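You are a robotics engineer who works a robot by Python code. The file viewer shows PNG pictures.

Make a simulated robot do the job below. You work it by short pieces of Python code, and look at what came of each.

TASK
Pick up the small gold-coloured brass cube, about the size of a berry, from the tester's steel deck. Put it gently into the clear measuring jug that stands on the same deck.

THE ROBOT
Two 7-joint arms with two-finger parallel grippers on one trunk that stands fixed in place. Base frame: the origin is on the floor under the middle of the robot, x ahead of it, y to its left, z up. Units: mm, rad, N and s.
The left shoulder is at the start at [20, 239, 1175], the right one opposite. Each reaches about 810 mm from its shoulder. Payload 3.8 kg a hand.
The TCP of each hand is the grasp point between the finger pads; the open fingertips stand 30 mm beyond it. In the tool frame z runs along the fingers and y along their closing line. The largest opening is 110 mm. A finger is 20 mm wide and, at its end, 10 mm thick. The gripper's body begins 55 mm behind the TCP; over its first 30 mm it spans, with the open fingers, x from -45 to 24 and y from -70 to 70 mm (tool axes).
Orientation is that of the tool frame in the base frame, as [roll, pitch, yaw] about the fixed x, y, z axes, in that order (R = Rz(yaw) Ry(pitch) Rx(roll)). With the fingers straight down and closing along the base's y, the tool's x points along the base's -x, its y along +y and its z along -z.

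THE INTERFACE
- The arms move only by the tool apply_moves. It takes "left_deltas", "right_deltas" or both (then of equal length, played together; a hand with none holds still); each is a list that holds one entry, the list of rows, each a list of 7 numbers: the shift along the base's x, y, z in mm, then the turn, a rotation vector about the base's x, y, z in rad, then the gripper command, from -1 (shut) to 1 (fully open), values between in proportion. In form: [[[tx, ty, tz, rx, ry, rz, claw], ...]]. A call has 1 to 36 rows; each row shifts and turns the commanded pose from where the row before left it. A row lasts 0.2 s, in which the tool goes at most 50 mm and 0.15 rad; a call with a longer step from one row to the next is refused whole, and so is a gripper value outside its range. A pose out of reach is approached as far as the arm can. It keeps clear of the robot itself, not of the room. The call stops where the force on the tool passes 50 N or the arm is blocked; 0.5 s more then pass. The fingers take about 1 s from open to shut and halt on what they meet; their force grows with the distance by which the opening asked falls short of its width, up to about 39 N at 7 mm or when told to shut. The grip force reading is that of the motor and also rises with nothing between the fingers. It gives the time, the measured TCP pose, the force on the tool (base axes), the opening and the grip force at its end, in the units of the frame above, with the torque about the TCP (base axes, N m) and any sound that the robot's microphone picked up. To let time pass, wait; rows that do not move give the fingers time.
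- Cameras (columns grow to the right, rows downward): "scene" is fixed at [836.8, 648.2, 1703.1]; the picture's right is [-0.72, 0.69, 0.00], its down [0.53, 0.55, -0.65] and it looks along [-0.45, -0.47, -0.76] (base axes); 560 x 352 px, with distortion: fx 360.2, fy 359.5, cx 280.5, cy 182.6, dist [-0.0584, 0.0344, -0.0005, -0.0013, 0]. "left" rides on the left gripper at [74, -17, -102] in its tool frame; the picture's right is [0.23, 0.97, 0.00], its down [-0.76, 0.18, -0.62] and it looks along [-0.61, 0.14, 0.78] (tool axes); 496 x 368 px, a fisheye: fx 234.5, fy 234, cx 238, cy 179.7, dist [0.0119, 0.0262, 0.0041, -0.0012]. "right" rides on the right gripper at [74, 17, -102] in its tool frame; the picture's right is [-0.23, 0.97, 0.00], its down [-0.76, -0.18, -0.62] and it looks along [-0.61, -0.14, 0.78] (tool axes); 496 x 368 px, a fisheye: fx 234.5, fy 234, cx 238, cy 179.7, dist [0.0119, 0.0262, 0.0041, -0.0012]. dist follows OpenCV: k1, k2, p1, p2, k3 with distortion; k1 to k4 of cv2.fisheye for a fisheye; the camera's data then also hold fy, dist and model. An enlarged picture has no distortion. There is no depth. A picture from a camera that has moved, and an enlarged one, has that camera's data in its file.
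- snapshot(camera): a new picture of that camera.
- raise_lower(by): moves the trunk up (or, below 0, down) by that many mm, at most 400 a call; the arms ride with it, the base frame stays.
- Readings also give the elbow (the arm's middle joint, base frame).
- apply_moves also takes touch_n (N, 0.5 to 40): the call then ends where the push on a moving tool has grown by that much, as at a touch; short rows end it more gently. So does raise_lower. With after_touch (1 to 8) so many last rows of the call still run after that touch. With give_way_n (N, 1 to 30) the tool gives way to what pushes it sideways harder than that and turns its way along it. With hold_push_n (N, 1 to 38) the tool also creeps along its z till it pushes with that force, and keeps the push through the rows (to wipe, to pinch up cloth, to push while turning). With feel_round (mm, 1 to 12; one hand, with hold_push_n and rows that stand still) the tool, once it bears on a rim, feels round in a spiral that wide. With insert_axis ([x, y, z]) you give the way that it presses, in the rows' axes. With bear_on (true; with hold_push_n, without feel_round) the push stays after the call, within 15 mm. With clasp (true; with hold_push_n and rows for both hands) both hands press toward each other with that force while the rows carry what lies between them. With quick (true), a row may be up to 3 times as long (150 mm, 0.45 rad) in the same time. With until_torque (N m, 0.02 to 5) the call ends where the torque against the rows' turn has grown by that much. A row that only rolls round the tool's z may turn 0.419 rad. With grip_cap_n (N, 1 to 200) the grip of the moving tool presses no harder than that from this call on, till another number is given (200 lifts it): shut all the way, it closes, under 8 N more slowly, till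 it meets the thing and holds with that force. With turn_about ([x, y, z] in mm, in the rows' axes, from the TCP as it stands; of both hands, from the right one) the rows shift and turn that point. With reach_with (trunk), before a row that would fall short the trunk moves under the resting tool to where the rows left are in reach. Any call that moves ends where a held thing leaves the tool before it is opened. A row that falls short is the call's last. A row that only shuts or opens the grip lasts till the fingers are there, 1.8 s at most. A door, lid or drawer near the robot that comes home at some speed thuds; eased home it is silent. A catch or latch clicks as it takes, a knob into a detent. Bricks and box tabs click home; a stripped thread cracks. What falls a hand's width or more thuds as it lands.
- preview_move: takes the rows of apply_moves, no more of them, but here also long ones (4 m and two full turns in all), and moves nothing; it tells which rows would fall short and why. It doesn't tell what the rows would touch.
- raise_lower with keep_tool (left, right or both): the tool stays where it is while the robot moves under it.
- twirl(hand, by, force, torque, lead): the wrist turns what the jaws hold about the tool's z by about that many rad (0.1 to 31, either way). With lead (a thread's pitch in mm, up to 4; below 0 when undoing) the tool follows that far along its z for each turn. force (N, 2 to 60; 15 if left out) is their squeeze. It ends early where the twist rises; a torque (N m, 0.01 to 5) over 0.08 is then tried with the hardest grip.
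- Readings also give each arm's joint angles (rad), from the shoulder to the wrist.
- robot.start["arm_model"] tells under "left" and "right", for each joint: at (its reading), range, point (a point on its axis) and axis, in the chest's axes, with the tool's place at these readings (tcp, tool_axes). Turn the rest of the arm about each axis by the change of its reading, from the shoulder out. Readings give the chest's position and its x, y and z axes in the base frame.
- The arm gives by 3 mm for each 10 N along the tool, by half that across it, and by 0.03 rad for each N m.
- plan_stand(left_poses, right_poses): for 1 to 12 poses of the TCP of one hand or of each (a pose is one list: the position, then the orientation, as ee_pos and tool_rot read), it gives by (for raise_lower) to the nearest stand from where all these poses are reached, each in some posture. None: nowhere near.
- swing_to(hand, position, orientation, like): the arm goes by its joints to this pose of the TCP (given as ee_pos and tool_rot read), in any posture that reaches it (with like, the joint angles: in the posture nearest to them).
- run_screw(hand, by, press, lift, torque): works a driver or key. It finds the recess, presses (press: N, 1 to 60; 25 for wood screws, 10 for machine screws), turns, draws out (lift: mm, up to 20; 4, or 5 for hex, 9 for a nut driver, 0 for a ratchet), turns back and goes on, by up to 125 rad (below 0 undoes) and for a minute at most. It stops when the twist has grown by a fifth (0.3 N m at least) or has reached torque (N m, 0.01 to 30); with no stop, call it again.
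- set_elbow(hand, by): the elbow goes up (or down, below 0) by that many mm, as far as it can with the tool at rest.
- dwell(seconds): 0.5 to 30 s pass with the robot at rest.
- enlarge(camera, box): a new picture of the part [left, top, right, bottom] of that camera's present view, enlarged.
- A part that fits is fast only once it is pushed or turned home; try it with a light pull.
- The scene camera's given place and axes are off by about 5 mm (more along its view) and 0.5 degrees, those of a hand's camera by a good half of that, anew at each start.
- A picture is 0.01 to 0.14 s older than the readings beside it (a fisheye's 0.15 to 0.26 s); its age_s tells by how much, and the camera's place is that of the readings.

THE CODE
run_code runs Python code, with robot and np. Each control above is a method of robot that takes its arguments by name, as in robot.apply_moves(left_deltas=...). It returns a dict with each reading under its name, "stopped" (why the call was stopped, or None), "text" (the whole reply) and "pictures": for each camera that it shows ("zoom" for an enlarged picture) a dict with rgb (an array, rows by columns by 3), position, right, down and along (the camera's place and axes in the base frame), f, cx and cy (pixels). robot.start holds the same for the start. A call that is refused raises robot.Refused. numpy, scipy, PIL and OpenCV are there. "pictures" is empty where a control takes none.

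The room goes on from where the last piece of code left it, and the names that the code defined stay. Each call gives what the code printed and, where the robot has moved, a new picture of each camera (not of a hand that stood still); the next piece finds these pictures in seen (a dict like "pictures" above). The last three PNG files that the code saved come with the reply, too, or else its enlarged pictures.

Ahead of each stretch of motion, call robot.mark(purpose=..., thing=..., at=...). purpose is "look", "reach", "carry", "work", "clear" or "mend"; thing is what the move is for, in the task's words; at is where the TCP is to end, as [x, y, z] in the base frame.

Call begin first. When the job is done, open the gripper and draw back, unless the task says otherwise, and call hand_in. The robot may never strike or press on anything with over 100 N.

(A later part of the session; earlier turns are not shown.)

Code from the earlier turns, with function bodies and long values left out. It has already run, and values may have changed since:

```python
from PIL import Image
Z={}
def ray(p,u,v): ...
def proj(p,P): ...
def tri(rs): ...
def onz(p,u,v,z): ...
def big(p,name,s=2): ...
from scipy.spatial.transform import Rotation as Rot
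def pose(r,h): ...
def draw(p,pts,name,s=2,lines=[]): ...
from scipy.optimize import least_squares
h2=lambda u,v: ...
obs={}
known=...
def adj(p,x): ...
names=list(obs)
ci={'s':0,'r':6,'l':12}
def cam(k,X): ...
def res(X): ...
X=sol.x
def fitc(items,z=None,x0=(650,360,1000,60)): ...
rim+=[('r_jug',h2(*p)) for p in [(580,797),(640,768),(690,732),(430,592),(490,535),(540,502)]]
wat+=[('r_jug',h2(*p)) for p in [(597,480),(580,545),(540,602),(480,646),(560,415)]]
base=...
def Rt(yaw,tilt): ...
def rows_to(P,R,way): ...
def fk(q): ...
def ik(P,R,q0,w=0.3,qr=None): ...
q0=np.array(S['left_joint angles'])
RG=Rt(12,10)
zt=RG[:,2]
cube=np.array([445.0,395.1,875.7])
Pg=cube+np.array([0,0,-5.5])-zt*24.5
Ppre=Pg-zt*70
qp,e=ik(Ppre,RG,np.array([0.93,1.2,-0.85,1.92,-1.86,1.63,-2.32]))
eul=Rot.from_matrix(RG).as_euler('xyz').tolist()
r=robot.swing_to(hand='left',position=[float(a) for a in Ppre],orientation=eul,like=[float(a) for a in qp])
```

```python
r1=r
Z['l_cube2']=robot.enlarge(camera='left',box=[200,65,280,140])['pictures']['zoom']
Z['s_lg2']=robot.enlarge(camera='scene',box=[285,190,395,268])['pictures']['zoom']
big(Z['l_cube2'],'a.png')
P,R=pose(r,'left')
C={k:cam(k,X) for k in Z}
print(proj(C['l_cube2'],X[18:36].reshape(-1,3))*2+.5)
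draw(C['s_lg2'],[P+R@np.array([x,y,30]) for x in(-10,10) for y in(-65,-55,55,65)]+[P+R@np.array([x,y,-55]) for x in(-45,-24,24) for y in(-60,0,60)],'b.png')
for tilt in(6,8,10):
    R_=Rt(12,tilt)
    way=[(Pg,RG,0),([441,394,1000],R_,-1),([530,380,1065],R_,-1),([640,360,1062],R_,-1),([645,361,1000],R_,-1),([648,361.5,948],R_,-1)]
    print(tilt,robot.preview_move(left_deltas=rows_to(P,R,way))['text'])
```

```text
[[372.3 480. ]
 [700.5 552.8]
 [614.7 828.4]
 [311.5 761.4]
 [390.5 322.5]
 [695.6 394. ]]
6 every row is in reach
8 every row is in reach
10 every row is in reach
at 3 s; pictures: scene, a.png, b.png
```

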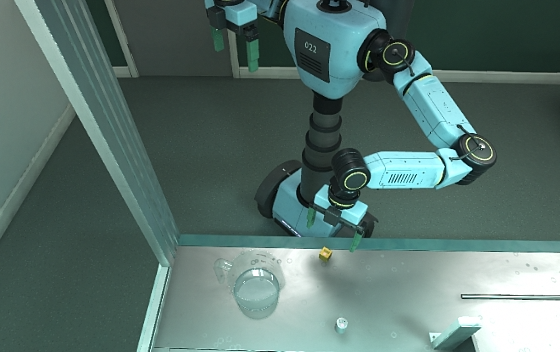

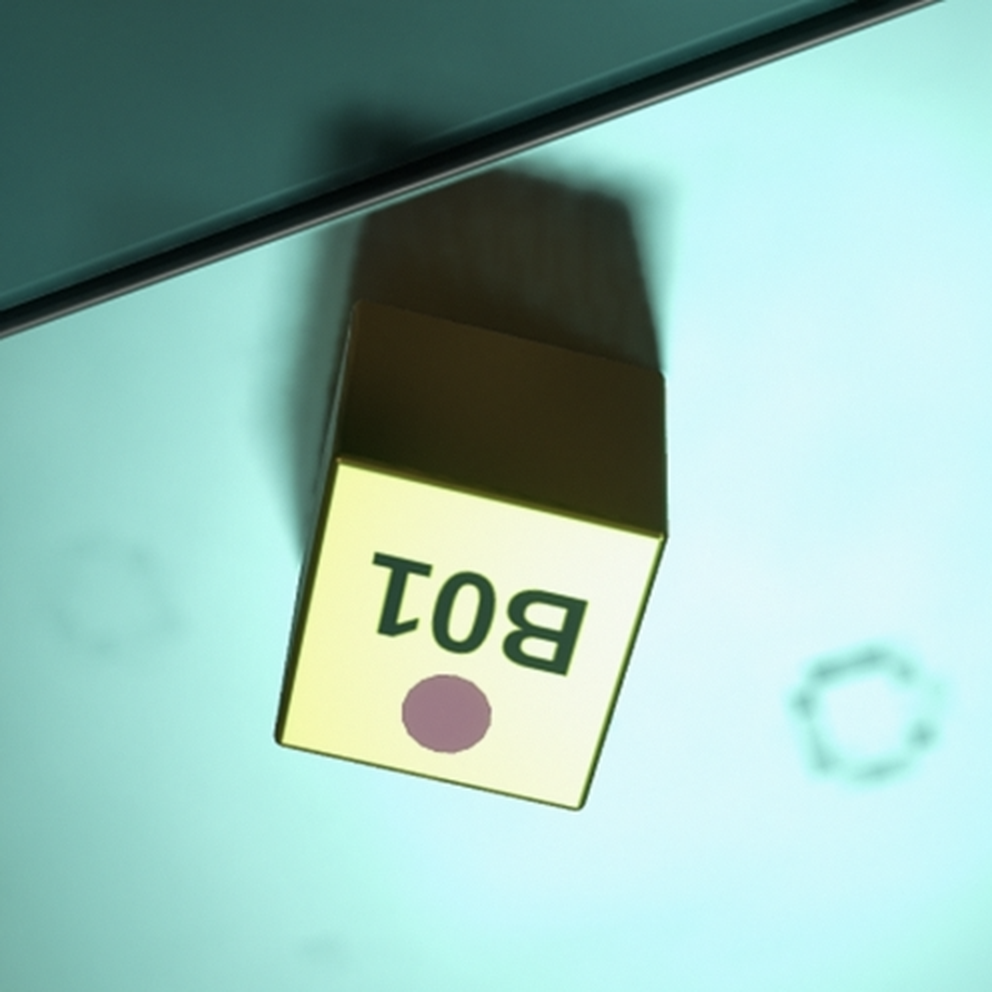

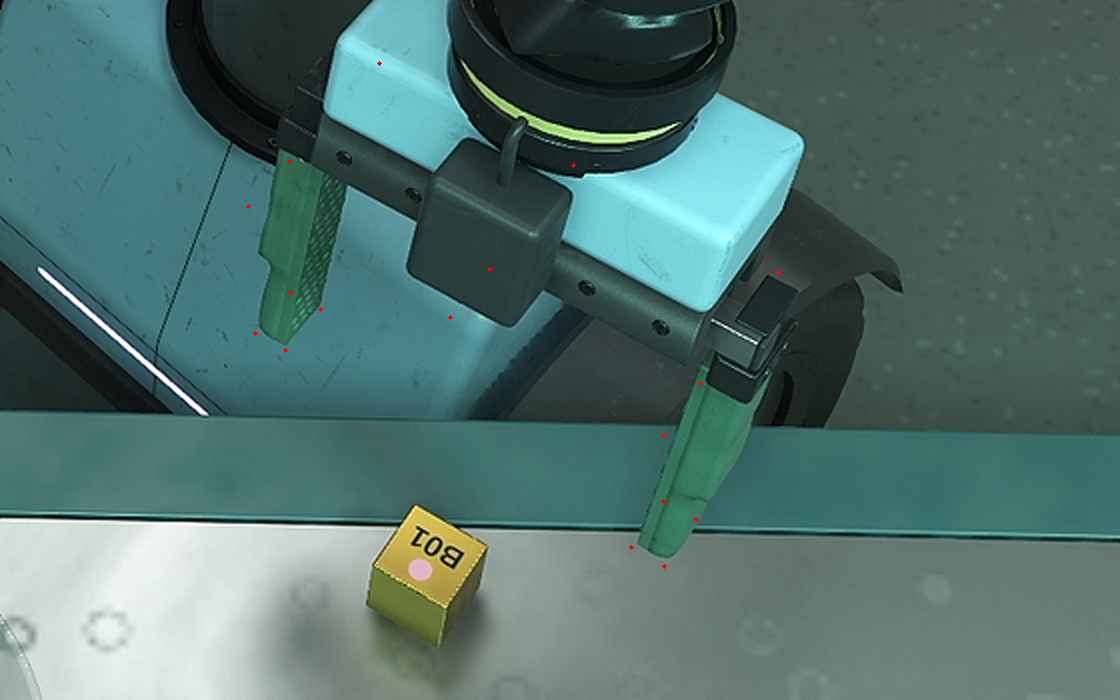

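```python
Z['l_f1']=robot.enlarge(camera='left',box=[90,95,190,200])['pictures']['zoom']
Z['l_f2']=robot.enlarge(camera='left',box=[295,135,395,240])['pictures']['zoom']
big(Z['l_f1'],'a.png');big(Z['l_f2'],'b.png')
C={k:cam(k,X) for k in Z}
for k,y in(('l_f1',-1),('l_f2',1)):
    print(proj(Z[k],[P+R@np.array([x,y*w,30]) for x in(10,-10) for w in (55,65)])*2+.5)
```

```text
[[686.6 279.6]
 [550.5 250.8]
 [687.1 505.2]
 [562.1 480.9]]
[[201.4 186.3]
 [308.7 209. ]
 [104.7 369.3]
 [205.  388.8]]
at 3 s; pictures: a.png, b.png
```

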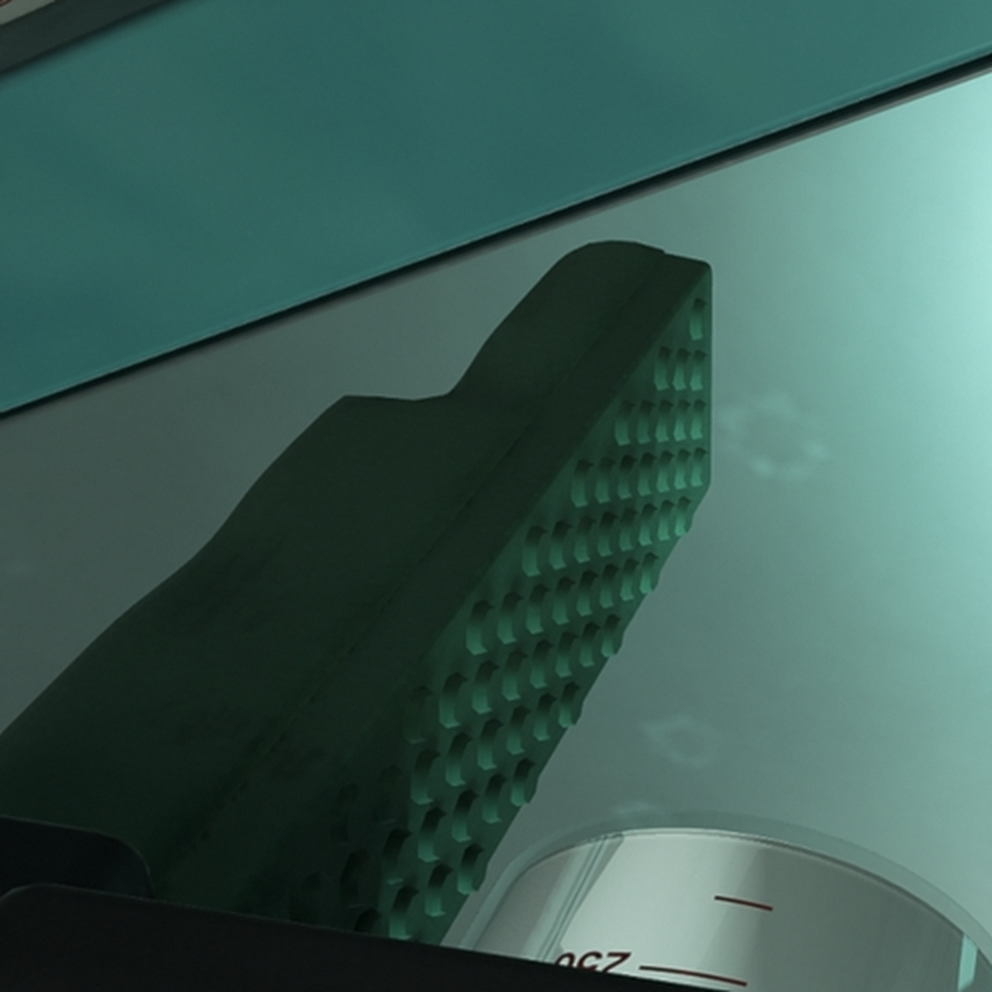

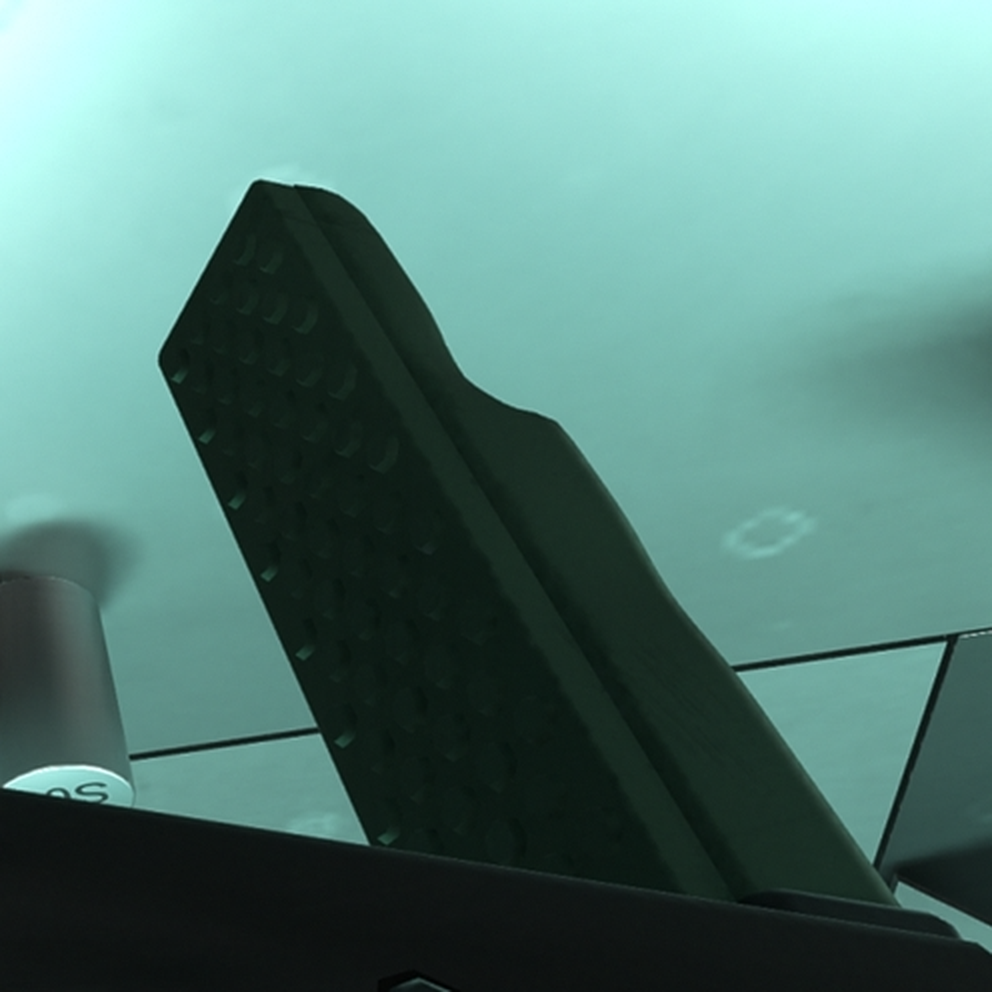

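```python
def adj(p,x):
    A=np.stack([p['right'],p['down'],p['along']],1);q=dict(p)
    B=A@Rot.from_rotvec(x[3:]).as_matrix()
    q['position']=p['position']+A@x[:3];q['right'],q['down'],q['along']=B.T
    return q
for n,uv in dict(c0=(335,455),c1=(667,536),c2=(584,812),c3=(274,743),b0=(355,301),b1=(664,374),ring2=(866,715)).items(): obs[n].append(('l_cube2',h2(*uv)))
obs['ring4'].append(('l_f1',h2(776,436)));obs['ring5'].append(('l_f1',h2(682,738)))
obs['ring4'].pop();obs['ring5'].pop()
w=55.7
known+=[('l_f1',h2(711,262),P+R@np.array([10,-w,30])),('l_f1',h2(711,490),P+R@np.array([-10,-w,30])),('l_f2',h2(254,178),P+R@np.array([10,w,30])),('l_f2',h2(157,360),P+R@np.array([-10,w,30]))]
known+=[('s_lg2',h2(285,345),P+R@np.array([-10,-w,30])),('s_lg2',h2(319,305),P+R@np.array([10,-w,30])),('s_lg2',h2(637,545),P+R@np.array([-10,w,30]))]
X0=X.copy();X0[:18]=0
sol=least_squares(res,X0,x_scale='jac',loss='soft_l1');X=sol.x
print(sol.cost, np.abs(sol.fun).max())
for k in 'srl': print(k,X[ci[k]:ci[k]+3],np.degrees(X[ci[k]+3:ci[k]+6]).round(2).tolist())
for i,n in enumerate(names): print(n,X[18+3*i:21+3*i])
C={k:cam(k,X) for k in Z}
print([ (k,(proj(C[k],Q)[0]-uv).round(1).tolist()) for k,uv,Q in known])
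print('cube',X[18:30].reshape(4,3).mean(0))
print('rim',fitc(rim)[0],'water',fitc(wat,x0=(650,360,920,55))[0],'base',fitc(base,z=X[32])[0])
```

```text
18.92397198159719 2.093763767890939
s [-3.8  4.8 -3. ] [-0.23, -0.48, 0.09]
r [ 1.6 -0.6  2.3] [-0.16, -0.01, -0.03]
l [-1.4  0.8  1.6] [0.0, -0.6, -0.01]
c0 [437.7 378.7 875.7]
c1 [432.8 402.5 875.9]
c2 [456.6 407.6 875.9]
c3 [461.6 383.5 875.6]
b0 [438.  378.5 851.6]
b1 [432.9 402.4 851.7]
b3 [461.5 383.5 851.8]
ring1 [407.  426.4 851.8]
ring2 [452.1 432.  851.9]
ring3 [451.8 456.  851.8]
ring4 [522.4 336.2 851.7]
ring5 [543.4 318.7 851.8]
ring6 [594.6 273.9 851.8]
ring7 [585.1 277.3 851.8]
dot [549.3 303.7 851.7]
g1000a [597.5 338.8 972.8]
g1000b [593.8 356.7 972.4]
g750a [599.1 339.3 946.7]
g750b [595.5 356.5 946.5]
g500a [600.8 340.2 918.6]
[('s_rg', [-0.9, 3.1]), ('s_rg', [0.9, 2.0]), ('s_rg', [-1.7, 0.8]), ('s_lg', [1.8, -1.1]), ('s_lg', [3.9, -1.8]), ('s_lg', [1.4, -3.0]), ('l_f1', [-0.9, 0.3]), ('l_f1', [-0.7, 0.7]), ('l_f2', [0.1, -1.6]), ('l_f2', [-1.8, 0.5]), ('s_lg2', [3.2, 2.2]), ('s_lg2', [3.9, 1.4]), ('s_lg2', [3.4, 1.1])]
cube [447.2 393.1 875.8]
rim [652.4 360.  996.9  58.6] water [652.  360.2 919.   51.7] base [ 653.3  359.8 1000.    48.9]
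at 3 s; pictures: none, as the robot has not moved
```

```python
cube=X[18:30].reshape(4,3).mean(0)
RG=Rt(11.8,7);zt=RG[:,2]
Pg=cube+np.array([0,0,-5.5])-zt*24.5
print(Pg)
def line(P,R,Q,RQ,n,g0,g1,gn=None):
    s=np.linspace(0,1,n+1);s=s*s*(3-2*s);d=np.diff(s);rv=Rot.from_matrix(RQ@R.T).as_rotvec();gn=gn or n
    return [[*map(float,(np.array(Q)-P)*k),*map(float,rv*k),float(g0+(g1-g0)*min(1,(i+1)/gn))] for i,k in enumerate(d)]
robot.mark(purpose='reach',thing='brass cube',at=[float(a) for a in Pg])
r=robot.apply_moves(left_deltas=[line((P+Ppre)/2,R,Pg,RG,6,1,-0.2,4)])
print(r['text'])
zz=robot.enlarge(camera='left',box=[170,85,320,200])['pictures']['zoom']
zs=robot.enlarge(camera='scene',box=[290,220,370,275])['pictures']['zoom']
```

```text
[444.3 392.4 894.6]
clock: 4.3
left_ee_pos: [443.7, 390.6, 893.8]
left_tool_rot: [-3.139, 0.128, -2.933]
left_contact_force: [-0.7, 0.2, 0.5]
left_wrist_torque: [0.0, 0.0, -0.02]
left_grip_width: 44.0
left_gripper_force: 0.2
left_joint angles: [0.836, 1.122, -0.915, 1.78, -1.951, 1.511, -2.381]
left_elbow: [154.1, 517.3, 1082.6]
right_ee_pos: [419.1, 52.4, 1298.1]
right_tool_rot: [-3.141, -0.001, -3.141]
right_contact_force: [0.1, -0.3, 0.2]
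right_wrist_torque: [-0.05, -0.03, 0.05]
right_grip_width: 110.2
right_gripper_force: 0.0
right_joint angles: [2.142, -0.101, -1.368, 0.895, -1.176, 2.009, -1.995]
right_elbow: [284.8, -175.5, 1351.2]
left joints allow a turn about the tool's z of: [0.524, -5.76]
trunk travel left (down, up): [-272.0, 298.0]
chest position: [-0.8, -0.5, 1175.5]
chest axes: [[1.0, 0.0, -0.0001], [0.0, 1.0, 0.0001], [0.0001, -0.0001, 1.0]]
at 4 s; pictures: scene, left, 067_zoom.png, 068_zoom.png
```

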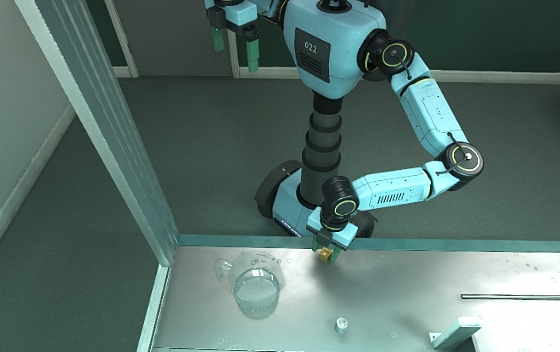

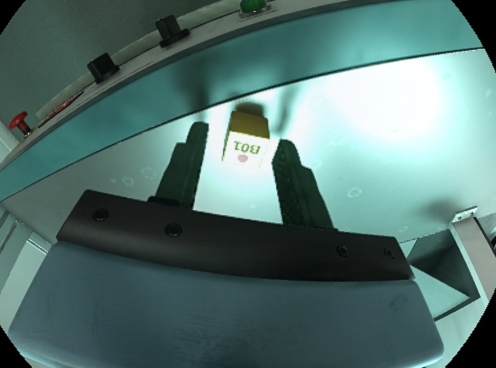

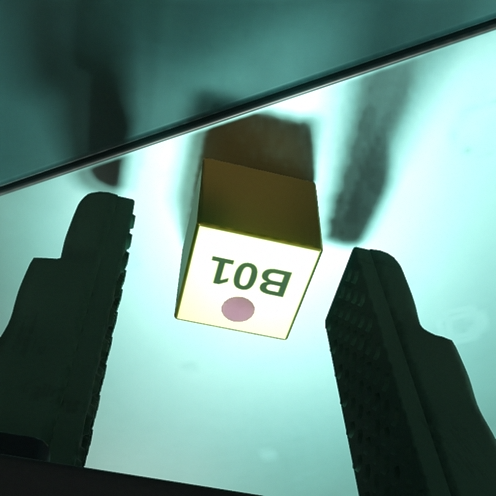

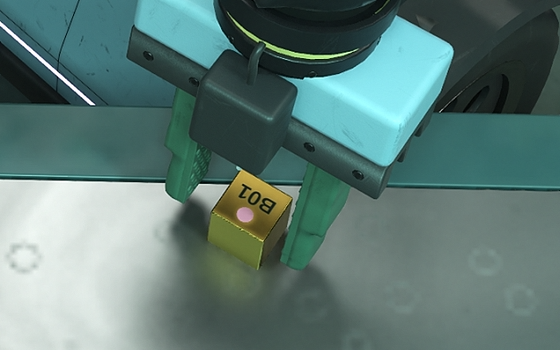

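```python
P,R=pose(r,'left')
Z['l_c3']=zz;c3=cam('l_c3',X)
uv=np.array([(196,223),(323,249),(288,340),(174,318),(204,158),(315,182)],float)
print(proj(c3,X[18:36].reshape(-1,3))-uv)
Q=np.array([onz(c3,*u,875.8) for u in uv[:4]]);print(Q,Q.mean(0));print((Q-P)@R, ((Q-P)@R).mean(0))
print([np.linalg.norm(Q[i]-Q[i-1]).round(2) for i in range(4)])
```

```text
[[ -9.9   4.5]
 [-10.5   6.2]
 [-10.4   6. ]
 [-10.6   5.1]
 [-10.9   3.7]
 [ -8.7   4.8]]
[[436.  380.  875.8]
 [430.8 403.6 875.8]
 [454.2 408.8 875.8]
 [459.2 384.9 875.8]] [445.  394.3 875.8]
[[ 12.   -8.8  16.6]
 [ 12.1  15.4  16.5]
 [-11.6  15.7  19.6]
 [-11.6  -8.7  19.7]] [ 0.2  3.4 18.1]
[np.float64(23.73), np.float64(24.17), np.float64(23.93), np.float64(24.4)]
at 4 s; pictures: none, as the robot has not moved
```

```python
d=R[:,1]*3.0
robot.mark(purpose='reach',thing='brass cube',at=[float(a) for a in P+d])
r=robot.apply_moves(left_deltas=[[[float(d[0]),float(d[1]),0.3,0,0,0,-0.3],[0,0,0,0,0,0,-1]]],grip_cap_n=20)
print(r['text'])
zz=robot.enlarge(camera='left',box=[170,85,320,200])['pictures']['zoom']
```

```text
clock: 5.6
left_ee_pos: [443.6, 394.9, 894.5]
left_tool_rot: [3.139, 0.126, -2.935]
left_contact_force: [0.3, -1.0, -0.1]
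left_wrist_torque: [-0.01, -0.04, 0.02]
left_grip_width: 24.6
left_gripper_force: 18.7
left_joint angles: [0.836, 1.126, -0.915, 1.777, -1.951, 1.515, -2.388]
left_elbow: [150.2, 519.4, 1083.2]
right_ee_pos: [419.1, 52.4, 1298.1]
right_tool_rot: [-3.141, -0.001, -3.141]
right_contact_force: [0.4, 0.1, -0.2]
right_wrist_torque: [-0.01, 0.0, 0.03]
right_grip_width: 110.2
right_gripper_force: 0.1
right_joint angles: [2.142, -0.101, -1.368, 0.895, -1.176, 2.009, -1.995]
right_elbow: [284.8, -175.5, 1351.2]
left joints allow a turn about the tool's z of: [0.524, -5.76]
trunk travel left (down, up): [-272.0, 298.0]
chest position: [-0.9, -0.5, 1175.5]
chest axes: [[1.0, 0.0, -0.0001], [0.0, 1.0, 0.0001], [0.0001, -0.0001, 1.0]]
at 6 s; pictures: scene, left, 071_zoom.png
```

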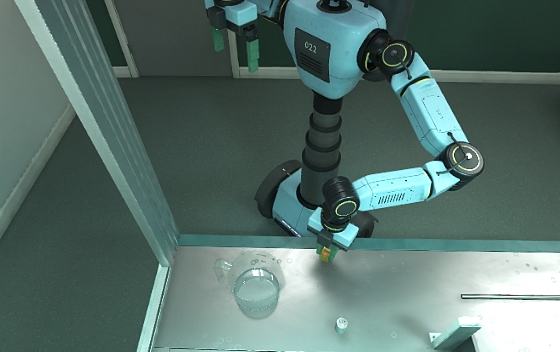

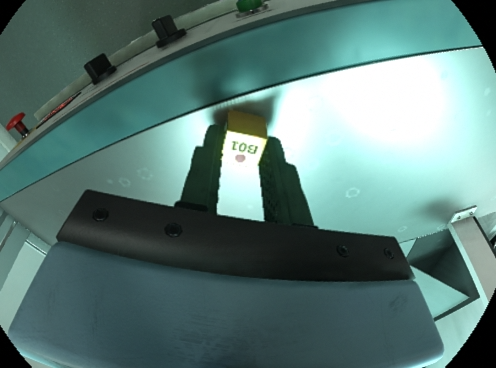

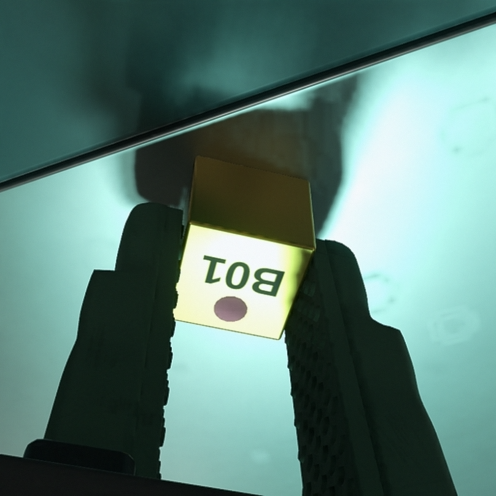

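```python
P,R=pose(r,'left')
B=np.array([P,[P[0],P[1],1050],[500,384,1100],[640,359.5,1062]])
n=14;s=np.linspace(0,1,n+1);s=s*s*(3-2*s)
path=np.array([(1-t)**3*B[0]+3*t*(1-t)**2*B[1]+3*t*t*(1-t)*B[2]+t**3*B[3] for t in s])
print(path,np.linalg.norm(np.diff(path,axis=0),axis=1).max())
rows=[[*map(float,d),0,0,0,-1] for d in np.diff(path,axis=0)]
pv=robot.preview_move(left_deltas=[rows+[[2,0.5,-38,0,0,0,-1]]*3])['text'];print(pv)
assert 'every row' in pv and all(p[2]>1055 for p in path if p[0]>555)
robot.mark(purpose='carry',thing='brass cube',at=[646,361,950])
r=robot.apply_moves(left_deltas=[rows]);print(r['text'])
Z['l_j2']=robot.enlarge(camera='left',box=[130,30,360,230])['pictures']['zoom']
Z['s_j2']=robot.enlarge(camera='scene',box=[170,195,350,325])['pictures']['zoom']
big(Z['l_j2'],'a.png');big(Z['s_j2'],'b.png')
```

```text
[[ 443.6  394.9  894.5]
 [ 443.6  394.9  901.2]
 [ 444.1  394.8  919.4]
 [ 446.   394.4  945.2]
 [ 450.5  393.6  974.7]
 [ 458.7  392.1 1004. ]
 [ 471.5  389.7 1030.1]
 [ 489.3  386.4 1050.8]
 [ 511.9  382.3 1064.9]
 [ 538.2  377.5 1072.4]
 [ 566.4  372.5 1074.1]
 [ 593.9  367.6 1071.8]
 [ 617.5  363.4 1067.5]
 [ 633.9  360.6 1063.6]
 [ 640.   359.5 1062. ]] 30.517550185316054
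every row is in reach
clock: 8.9
left_ee_pos: [639.3, 359.9, 1061.8]
left_tool_rot: [3.139, 0.126, -2.935]
left_contact_force: [0.0, -0.5, -1.2]
left_wrist_torque: [0.04, 0.01, 0.02]
left_grip_width: 24.2
left_gripper_force: 18.6
left_joint angles: [1.592, 0.44, -1.175, 0.559, -1.948, 1.679, -2.857]
left_elbow: [322.9, 350.6, 1191.7]
right_ee_pos: [419.1, 52.7, 1298.1]
right_tool_rot: [-3.141, -0.001, -3.141]
right_contact_force: [0.0, 0.5, 1.0]
right_wrist_torque: [0.0, 0.0, -0.02]
right_grip_width: 110.2
right_gripper_force: 0.0
right_joint angles: [2.142, -0.103, -1.368, 0.894, -1.176, 2.011, -1.997]
right_elbow: [282.2, -177.2, 1351.5]
left joints allow a turn about the tool's z of: [0.175, -5.934]
trunk travel left (down, up): [-272.0, 298.0]
chest position: [-0.9, -0.2, 1175.0]
chest axes: [[1.0, 0.0, 0.0], [0.0, 1.0, -0.0002], [0.0, 0.0002, 1.0]]
at 9 s; pictures: scene, left, a.png, b.png
```

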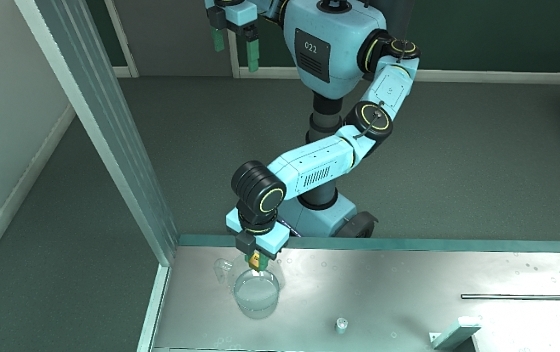

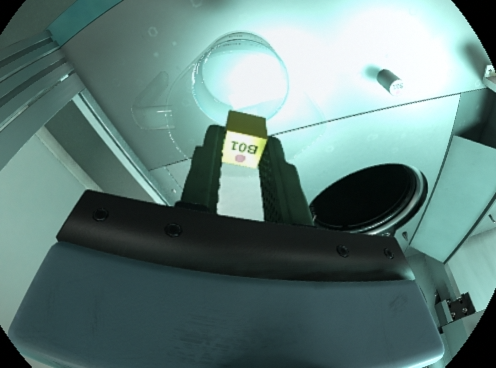

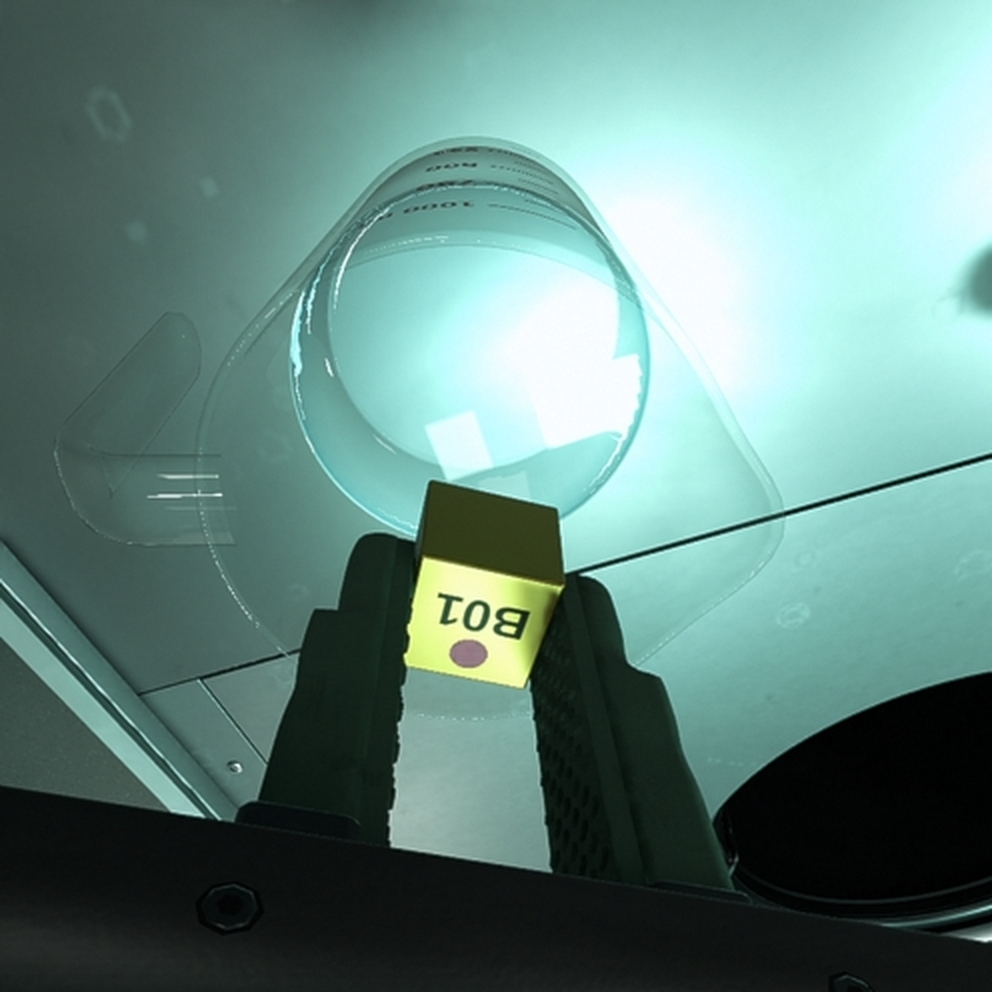

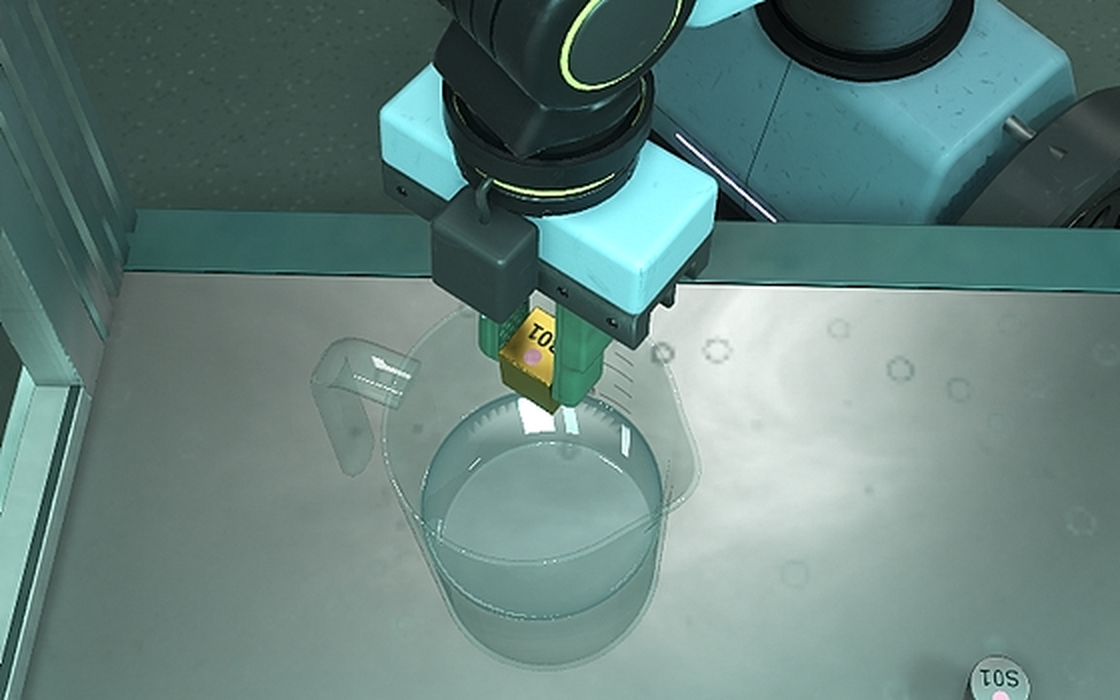

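```python
P,R=pose(r,'left');C={k:cam(k,X) for k in Z}
rim2=rim[:17]+[('l_j2',h2(*p)) for p in [(201,470),(212,555),(250,620),(232,358),(275,310),(440,243),(500,244),(440,717),(500,719)]]
x,f=fitc(rim2);print('rim',x,f)
wat2=wat+[('l_j2',h2(*p)) for p in [(290,370),(320,465),(390,524),(650,370),(620,470),(480,183)]]
print('water',fitc(wat2,x0=(650,360,920,55))[0])
# rail's lower edge on the camera side (tool x=24)
for uv in [(100,797),(470,854),(900,916)]:
    o,d=ray(C['l_j2'],*h2(*uv));o=(o-P)@R;d=d@R;print('rail edge',o+d*(24-o[0])/d[0])
for nm,uv,xx in [('rail corner',(636,350),-24),('rail corner',(384,193),-24),('box',(500,323),-45),('box',(432,280),-45)]:
    o,d=ray(C['s_j2'],*h2(*uv));o=(o-P)@R;d=d@R;print(nm,o+d*(xx-o[0])/d[0])
print('handle',tri([ray(C['l_j2'],*h2(225,498)),ray(C['s_jug'],*h2(364,205))]),tri([ray(C['l_j2'],*h2(110,497)),ray(C['s_jug'],*h2(264,165))]))
print('spout',tri([ray(C['l_j2'],*h2(780,535)),ray(C['s_jug'],*h2(812,370))]))
print('body low edge above TCP',(R@np.array([24,0,-55]))[2])
```

```text
rim [652.7 360.5 997.4  58.1] [ 0.5  0.4  0.6  1.   1.1  1.1  0.6  0.   1.1  0.6  0.2  0.1  0.1 -0.
 -0.1 -0.5 -1.  -1.8 -0.9 -0.7 -0.9 -1.  -0.6 -0.3 -0.2  0.9 -0. ]
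water [652.5 360.4 919.6  51.6]
rail edge [ 24.  -35.5 -56.6]
rail edge [ 24.   -6.6 -56.4]
rail edge [ 24.   32.5 -55.5]
rail corner [-24.   54.9 -57.5]
rail corner [-24.  -55.5 -57. ]
box [-45.   13.6 -61.4]
box [-45.  -15.9 -61.1]
handle (array([675.2, 309.7, 984.7]), [0.3, 0.3]) (array([687. , 283.9, 985.1]), [1.4, 1.4])
spout (array([624.4, 425.7, 994.1]), [1.0, 1.0])
body low edge above TCP 51.54779907235444
at 9 s; pictures: none, as the robot has not moved
```

```python
Pa=np.array([646,359.5,972.]);Pb=np.array([647,359.6,950.5])
robot.mark(purpose='carry',thing='brass cube',at=Pb.tolist())
r=robot.apply_moves(left_deltas=[line(P,R,Pa,R,7,-1,-1)]);print(r['stopped'],r['left_ee_pos'],r['left_contact_force'])
if r['stopped'] is None:
    P,R=pose(r,'left')
    r=robot.apply_moves(left_deltas=[line(P,R,Pb,R,6,-1,-1)],touch_n=3);print(r['text'])
Z['l_j3']=robot.enlarge(camera='left',box=[60,20,440,280])['pictures']['zoom']
Z['s_j3']=robot.enlarge(camera='scene',box=[190,225,330,325])['pictures']['zoom']
big(Z['l_j3'],'a.png');big(Z['s_j3'],'b.png')
```

```text
None [647.4, 359.5, 971.8] [-0.1, -0.5, -1.0]
clock: 12.1
left_ee_pos: [647.3, 359.2, 951.5]
left_tool_rot: [3.139, 0.126, -2.935]
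left_contact_force: [0.2, -0.3, -1.4]
left_wrist_torque: [0.04, -0.03, 0.0]
left_grip_width: 24.5
left_gripper_force: 18.5
left_joint angles: [1.422, 0.415, -1.197, 0.506, -1.944, 1.48, -2.873]
left_elbow: [324.6, 344.5, 1137.9]
right_ee_pos: [419.2, 52.6, 1298.1]
right_tool_rot: [-3.141, -0.001, -3.141]
right_contact_force: [-0.7, 0.8, 0.3]
right_wrist_torque: [0.02, 0.02, -0.03]
right_grip_width: 110.2
right_gripper_force: 0.1
right_joint angles: [2.142, -0.103, -1.368, 0.894, -1.176, 2.011, -1.997]
right_elbow: [282.2, -177.2, 1351.5]
left joints allow a turn about the tool's z of: [0.0, -5.934]
trunk travel left (down, up): [-272.0, 298.0]
chest position: [-0.8, -0.3, 1175.0]
chest axes: [[1.0, 0.0, -0.0001], [0.0, 1.0, -0.0001], [0.0001, 0.0001, 1.0]]
at 12 s; pictures: scene, left, a.png, b.png
```

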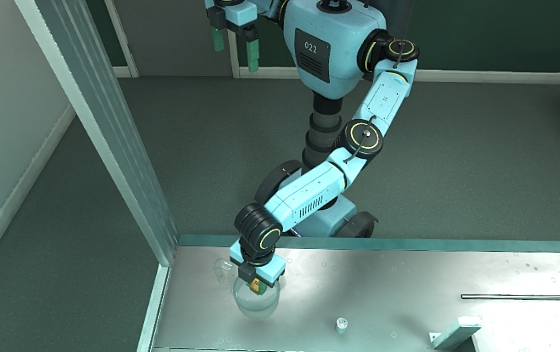

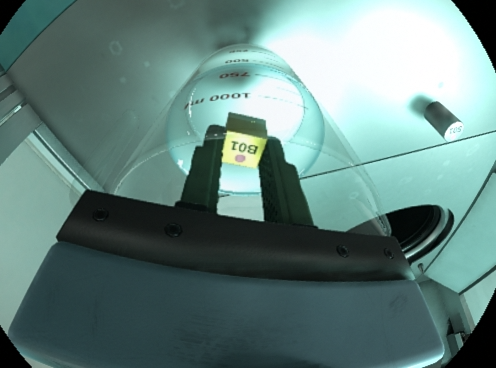

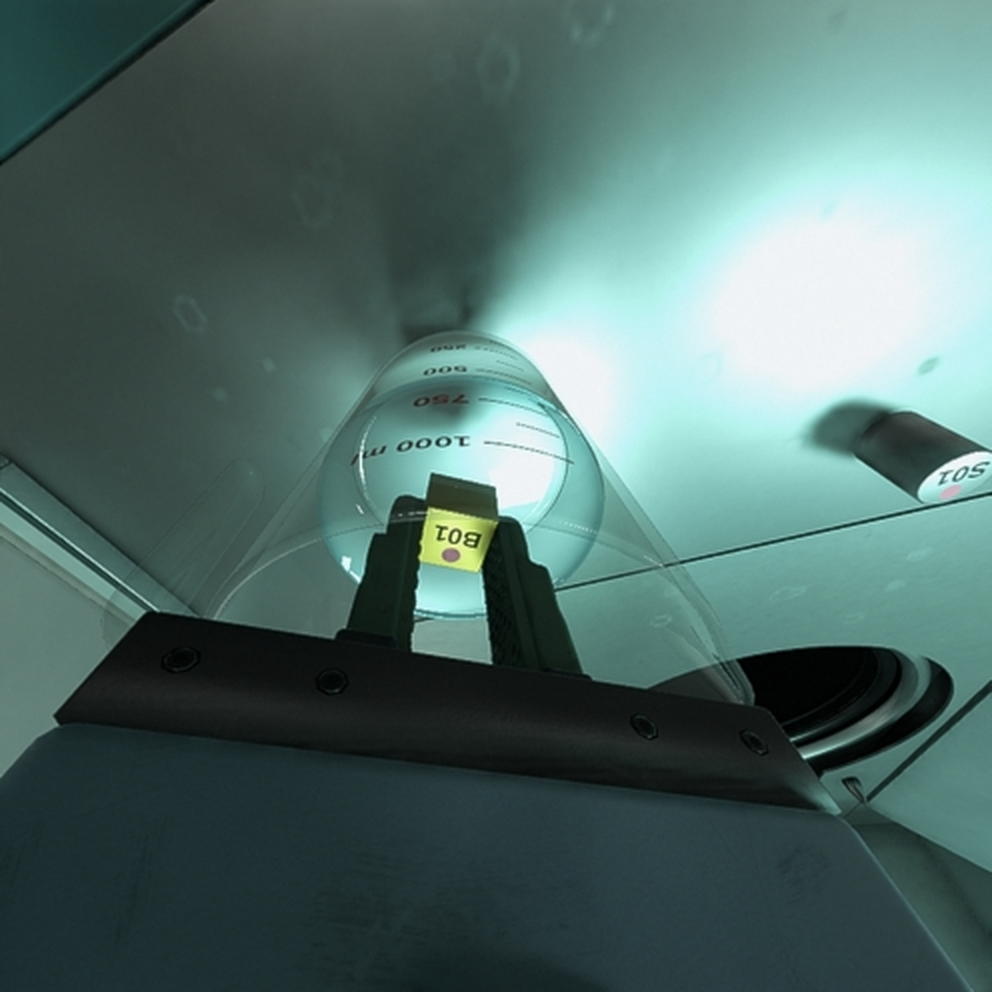

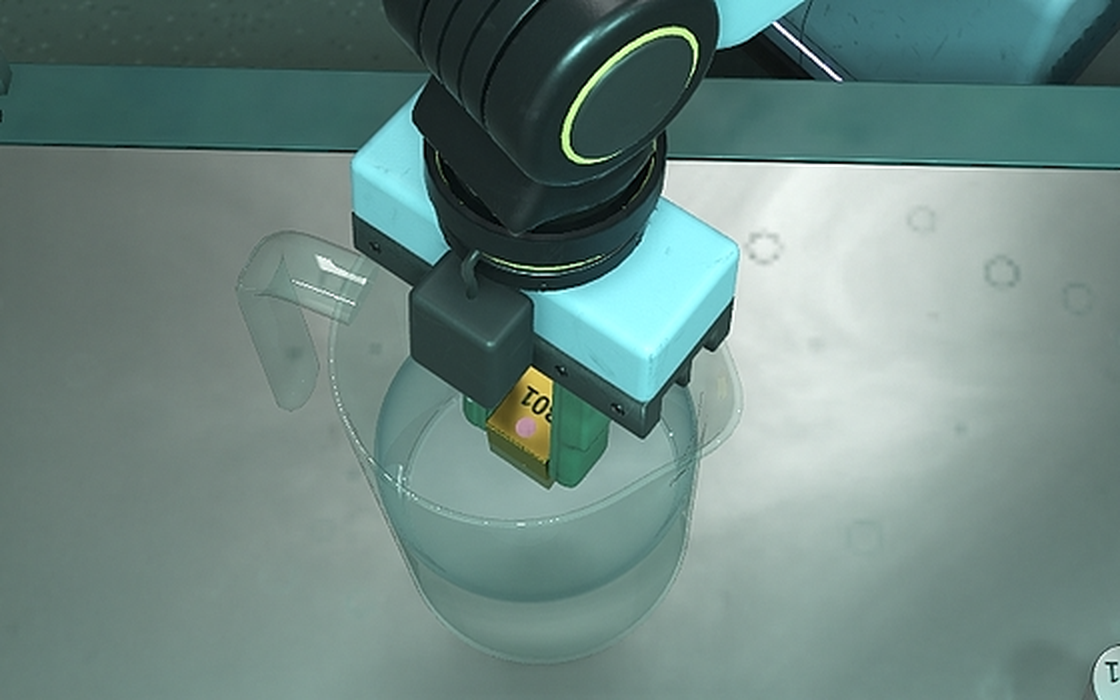

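```python
P,R=pose(r,'left')
robot.mark(purpose='clear',thing='brass cube',at=[float(a) for a in P])
r=robot.apply_moves(left_deltas=[[[0,0,0,0,0,0,-0.45],[0,0,0,0,0,0,-0.25]]]);print(r['text'])
zs=robot.enlarge(camera='scene',box=[190,225,330,325])['pictures']['zoom']
```

```text
clock: 13.1
left_ee_pos: [647.4, 358.9, 951.7]
left_tool_rot: [3.139, 0.128, -2.935]
left_contact_force: [-0.6, 0.4, 0.2]
left_mean force: [0.04, -0.12, -0.3]
left_wrist_torque: [0.02, -0.01, 0.0]
left_grip_width: 41.6
left_gripper_force: 0.2
left_joint angles: [1.424, 0.415, -1.197, 0.504, -1.944, 1.48, -2.873]
left_elbow: [322.6, 341.0, 1139.6]
right_ee_pos: [419.1, 52.5, 1298.1]
right_tool_rot: [-3.141, -0.001, -3.141]
right_contact_force: [0.0, -0.6, -0.4]
right_mean force: [-0.14, 0.35, 0.22]
right_wrist_torque: [0.02, 0.04, -0.02]
right_grip_width: 110.2
right_gripper_force: 0.0
right_joint angles: [2.142, -0.103, -1.368, 0.894, -1.176, 2.011, -1.997]
right_elbow: [282.2, -177.2, 1351.5]
left joints allow a turn about the tool's z of: [0.0, -5.934]
trunk travel left (down, up): [-272.0, 298.0]
chest position: [-0.9, -0.4, 1175.0]
chest axes: [[1.0, 0.0, 0.0], [0.0, 1.0, 0.0], [0.0, 0.0, 1.0]]
at 13 s; pictures: scene, left, 084_zoom.png
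```

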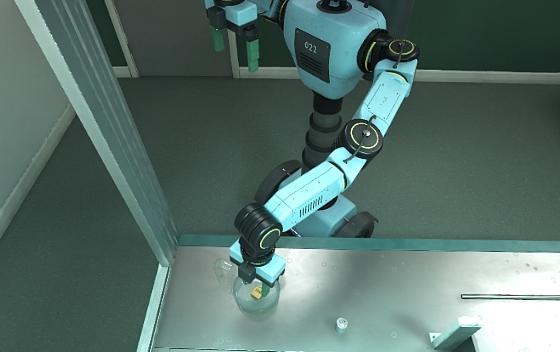

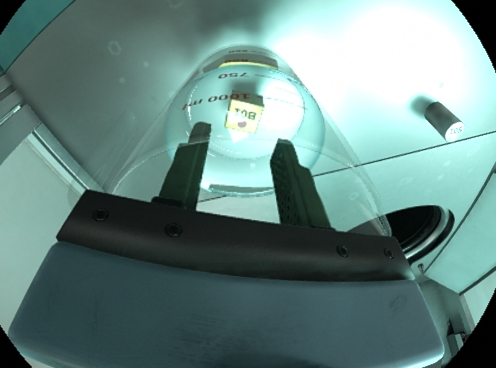

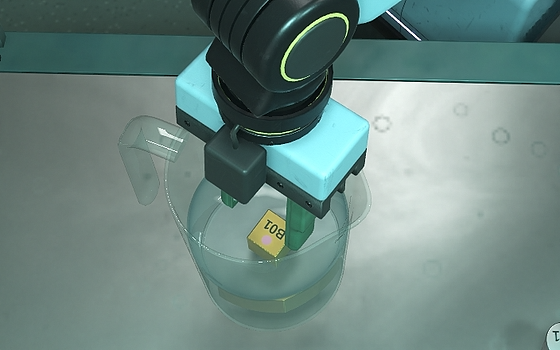

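```python
P,R=pose(r,'left')
B=np.array([P,[642,359,1070],[630,360,1100],[510,370,1100]])
n=11;s=np.linspace(0,1,n+1);s=s*s*(3-2*s)
path=np.array([(1-t)**3*B[0]+3*t*(1-t)**2*B[1]+3*t*t*(1-t)*B[2]+t**3*B[3] for t in s]);print(path)
g=-0.25;rows=[]
for a,b in zip(path[:-1],path[1:]):
    if a[2]>1040:g=min(1,g+0.4)
    rows.append([*map(float,b-a),0,0,0,g])
pv=robot.preview_move(left_deltas=[rows])['text'];print(pv)
assert 'every row' in pv and all(p[0]>628 for p in path if p[2]<1045)
robot.mark(purpose='clear',thing='measuring jug',at=B[3].tolist())
r=robot.apply_moves(left_deltas=[rows]);print(r['text'])
ze=robot.enlarge(camera='scene',box=[200,225,380,345])['pictures']['zoom']
Image.fromarray(np.hstack([Z['s_all']['rgb'],ze['rgb']])).save('cmp.png')
```

```text
[[ 647.4  358.9  951.7]
 [ 647.   358.9  959.8]
 [ 645.8  359.   980.7]
 [ 643.2  359.1 1008. ]
 [ 638.   359.5 1036. ]
 [ 628.5  360.2 1060.3]
 [ 613.2  361.4 1078.5]
 [ 591.7  363.2 1090.3]
 [ 565.5  365.4 1096.6]
 [ 539.   367.6 1099.3]
 [ 518.2  369.3 1100. ]
 [ 510.   370.  1100. ]]
every row is in reach
clock: 15.7
left_ee_pos: [508.3, 371.0, 1098.1]
left_tool_rot: [-3.141, 0.126, -2.933]
left_contact_force: [-0.6, 0.0, -0.1]
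left_wrist_torque: [0.0, 0.02, -0.03]
left_grip_width: 109.9
left_gripper_force: 0.1
left_joint angles: [1.566, 0.946, -1.203, 1.494, -1.691, 1.836, -2.419]
left_elbow: [228.6, 484.1, 1184.0]
right_ee_pos: [419.0, 52.6, 1298.2]
right_tool_rot: [-3.141, -0.001, -3.141]
right_contact_force: [0.5, -0.4, -0.7]
right_wrist_torque: [0.02, 0.01, -0.04]
right_grip_width: 110.2
right_gripper_force: 0.1
right_joint angles: [2.143, -0.105, -1.368, 0.89, -1.176, 2.012, -1.998]
right_elbow: [282.2, -177.2, 1351.5]
left joints allow a turn about the tool's z of: [0.524, -5.411]
trunk travel left (down, up): [-272.0, 298.0]
chest position: [0.4, 0.8, 1173.7]
chest axes: [[1.0, 0.0, 0.0], [0.0, 1.0, 0.0], [0.0, 0.0, 1.0]]
at 16 s; pictures: scene, left, cmp.png
```

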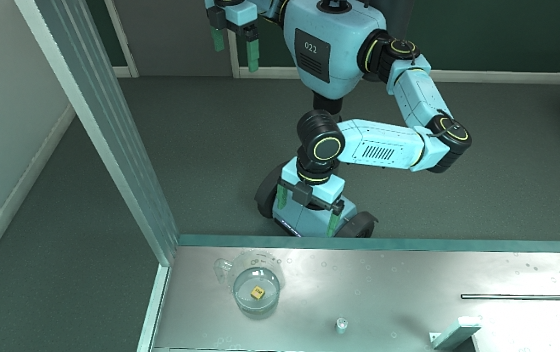

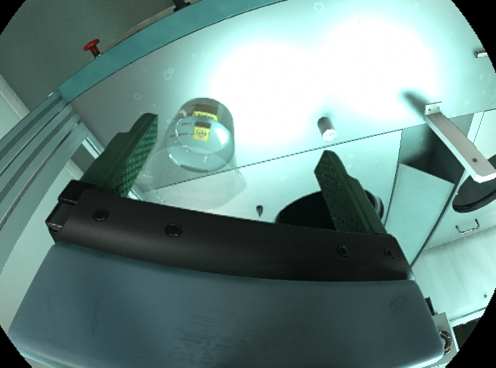

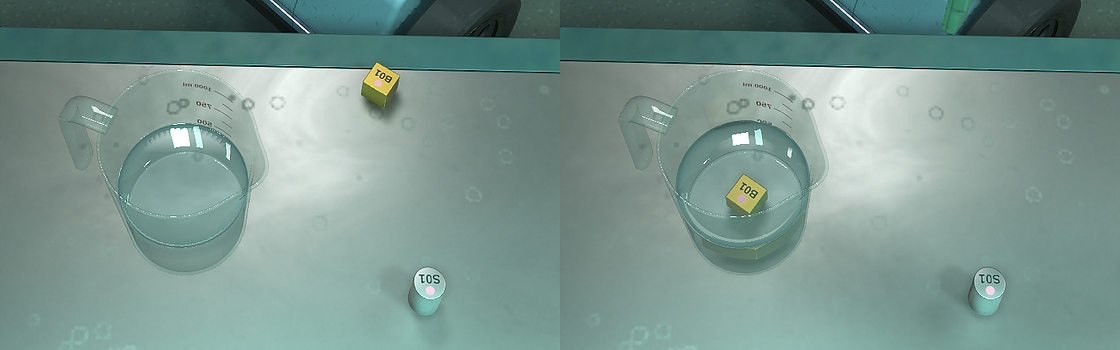

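Request:
hand_in()

```text
Handed in.
```

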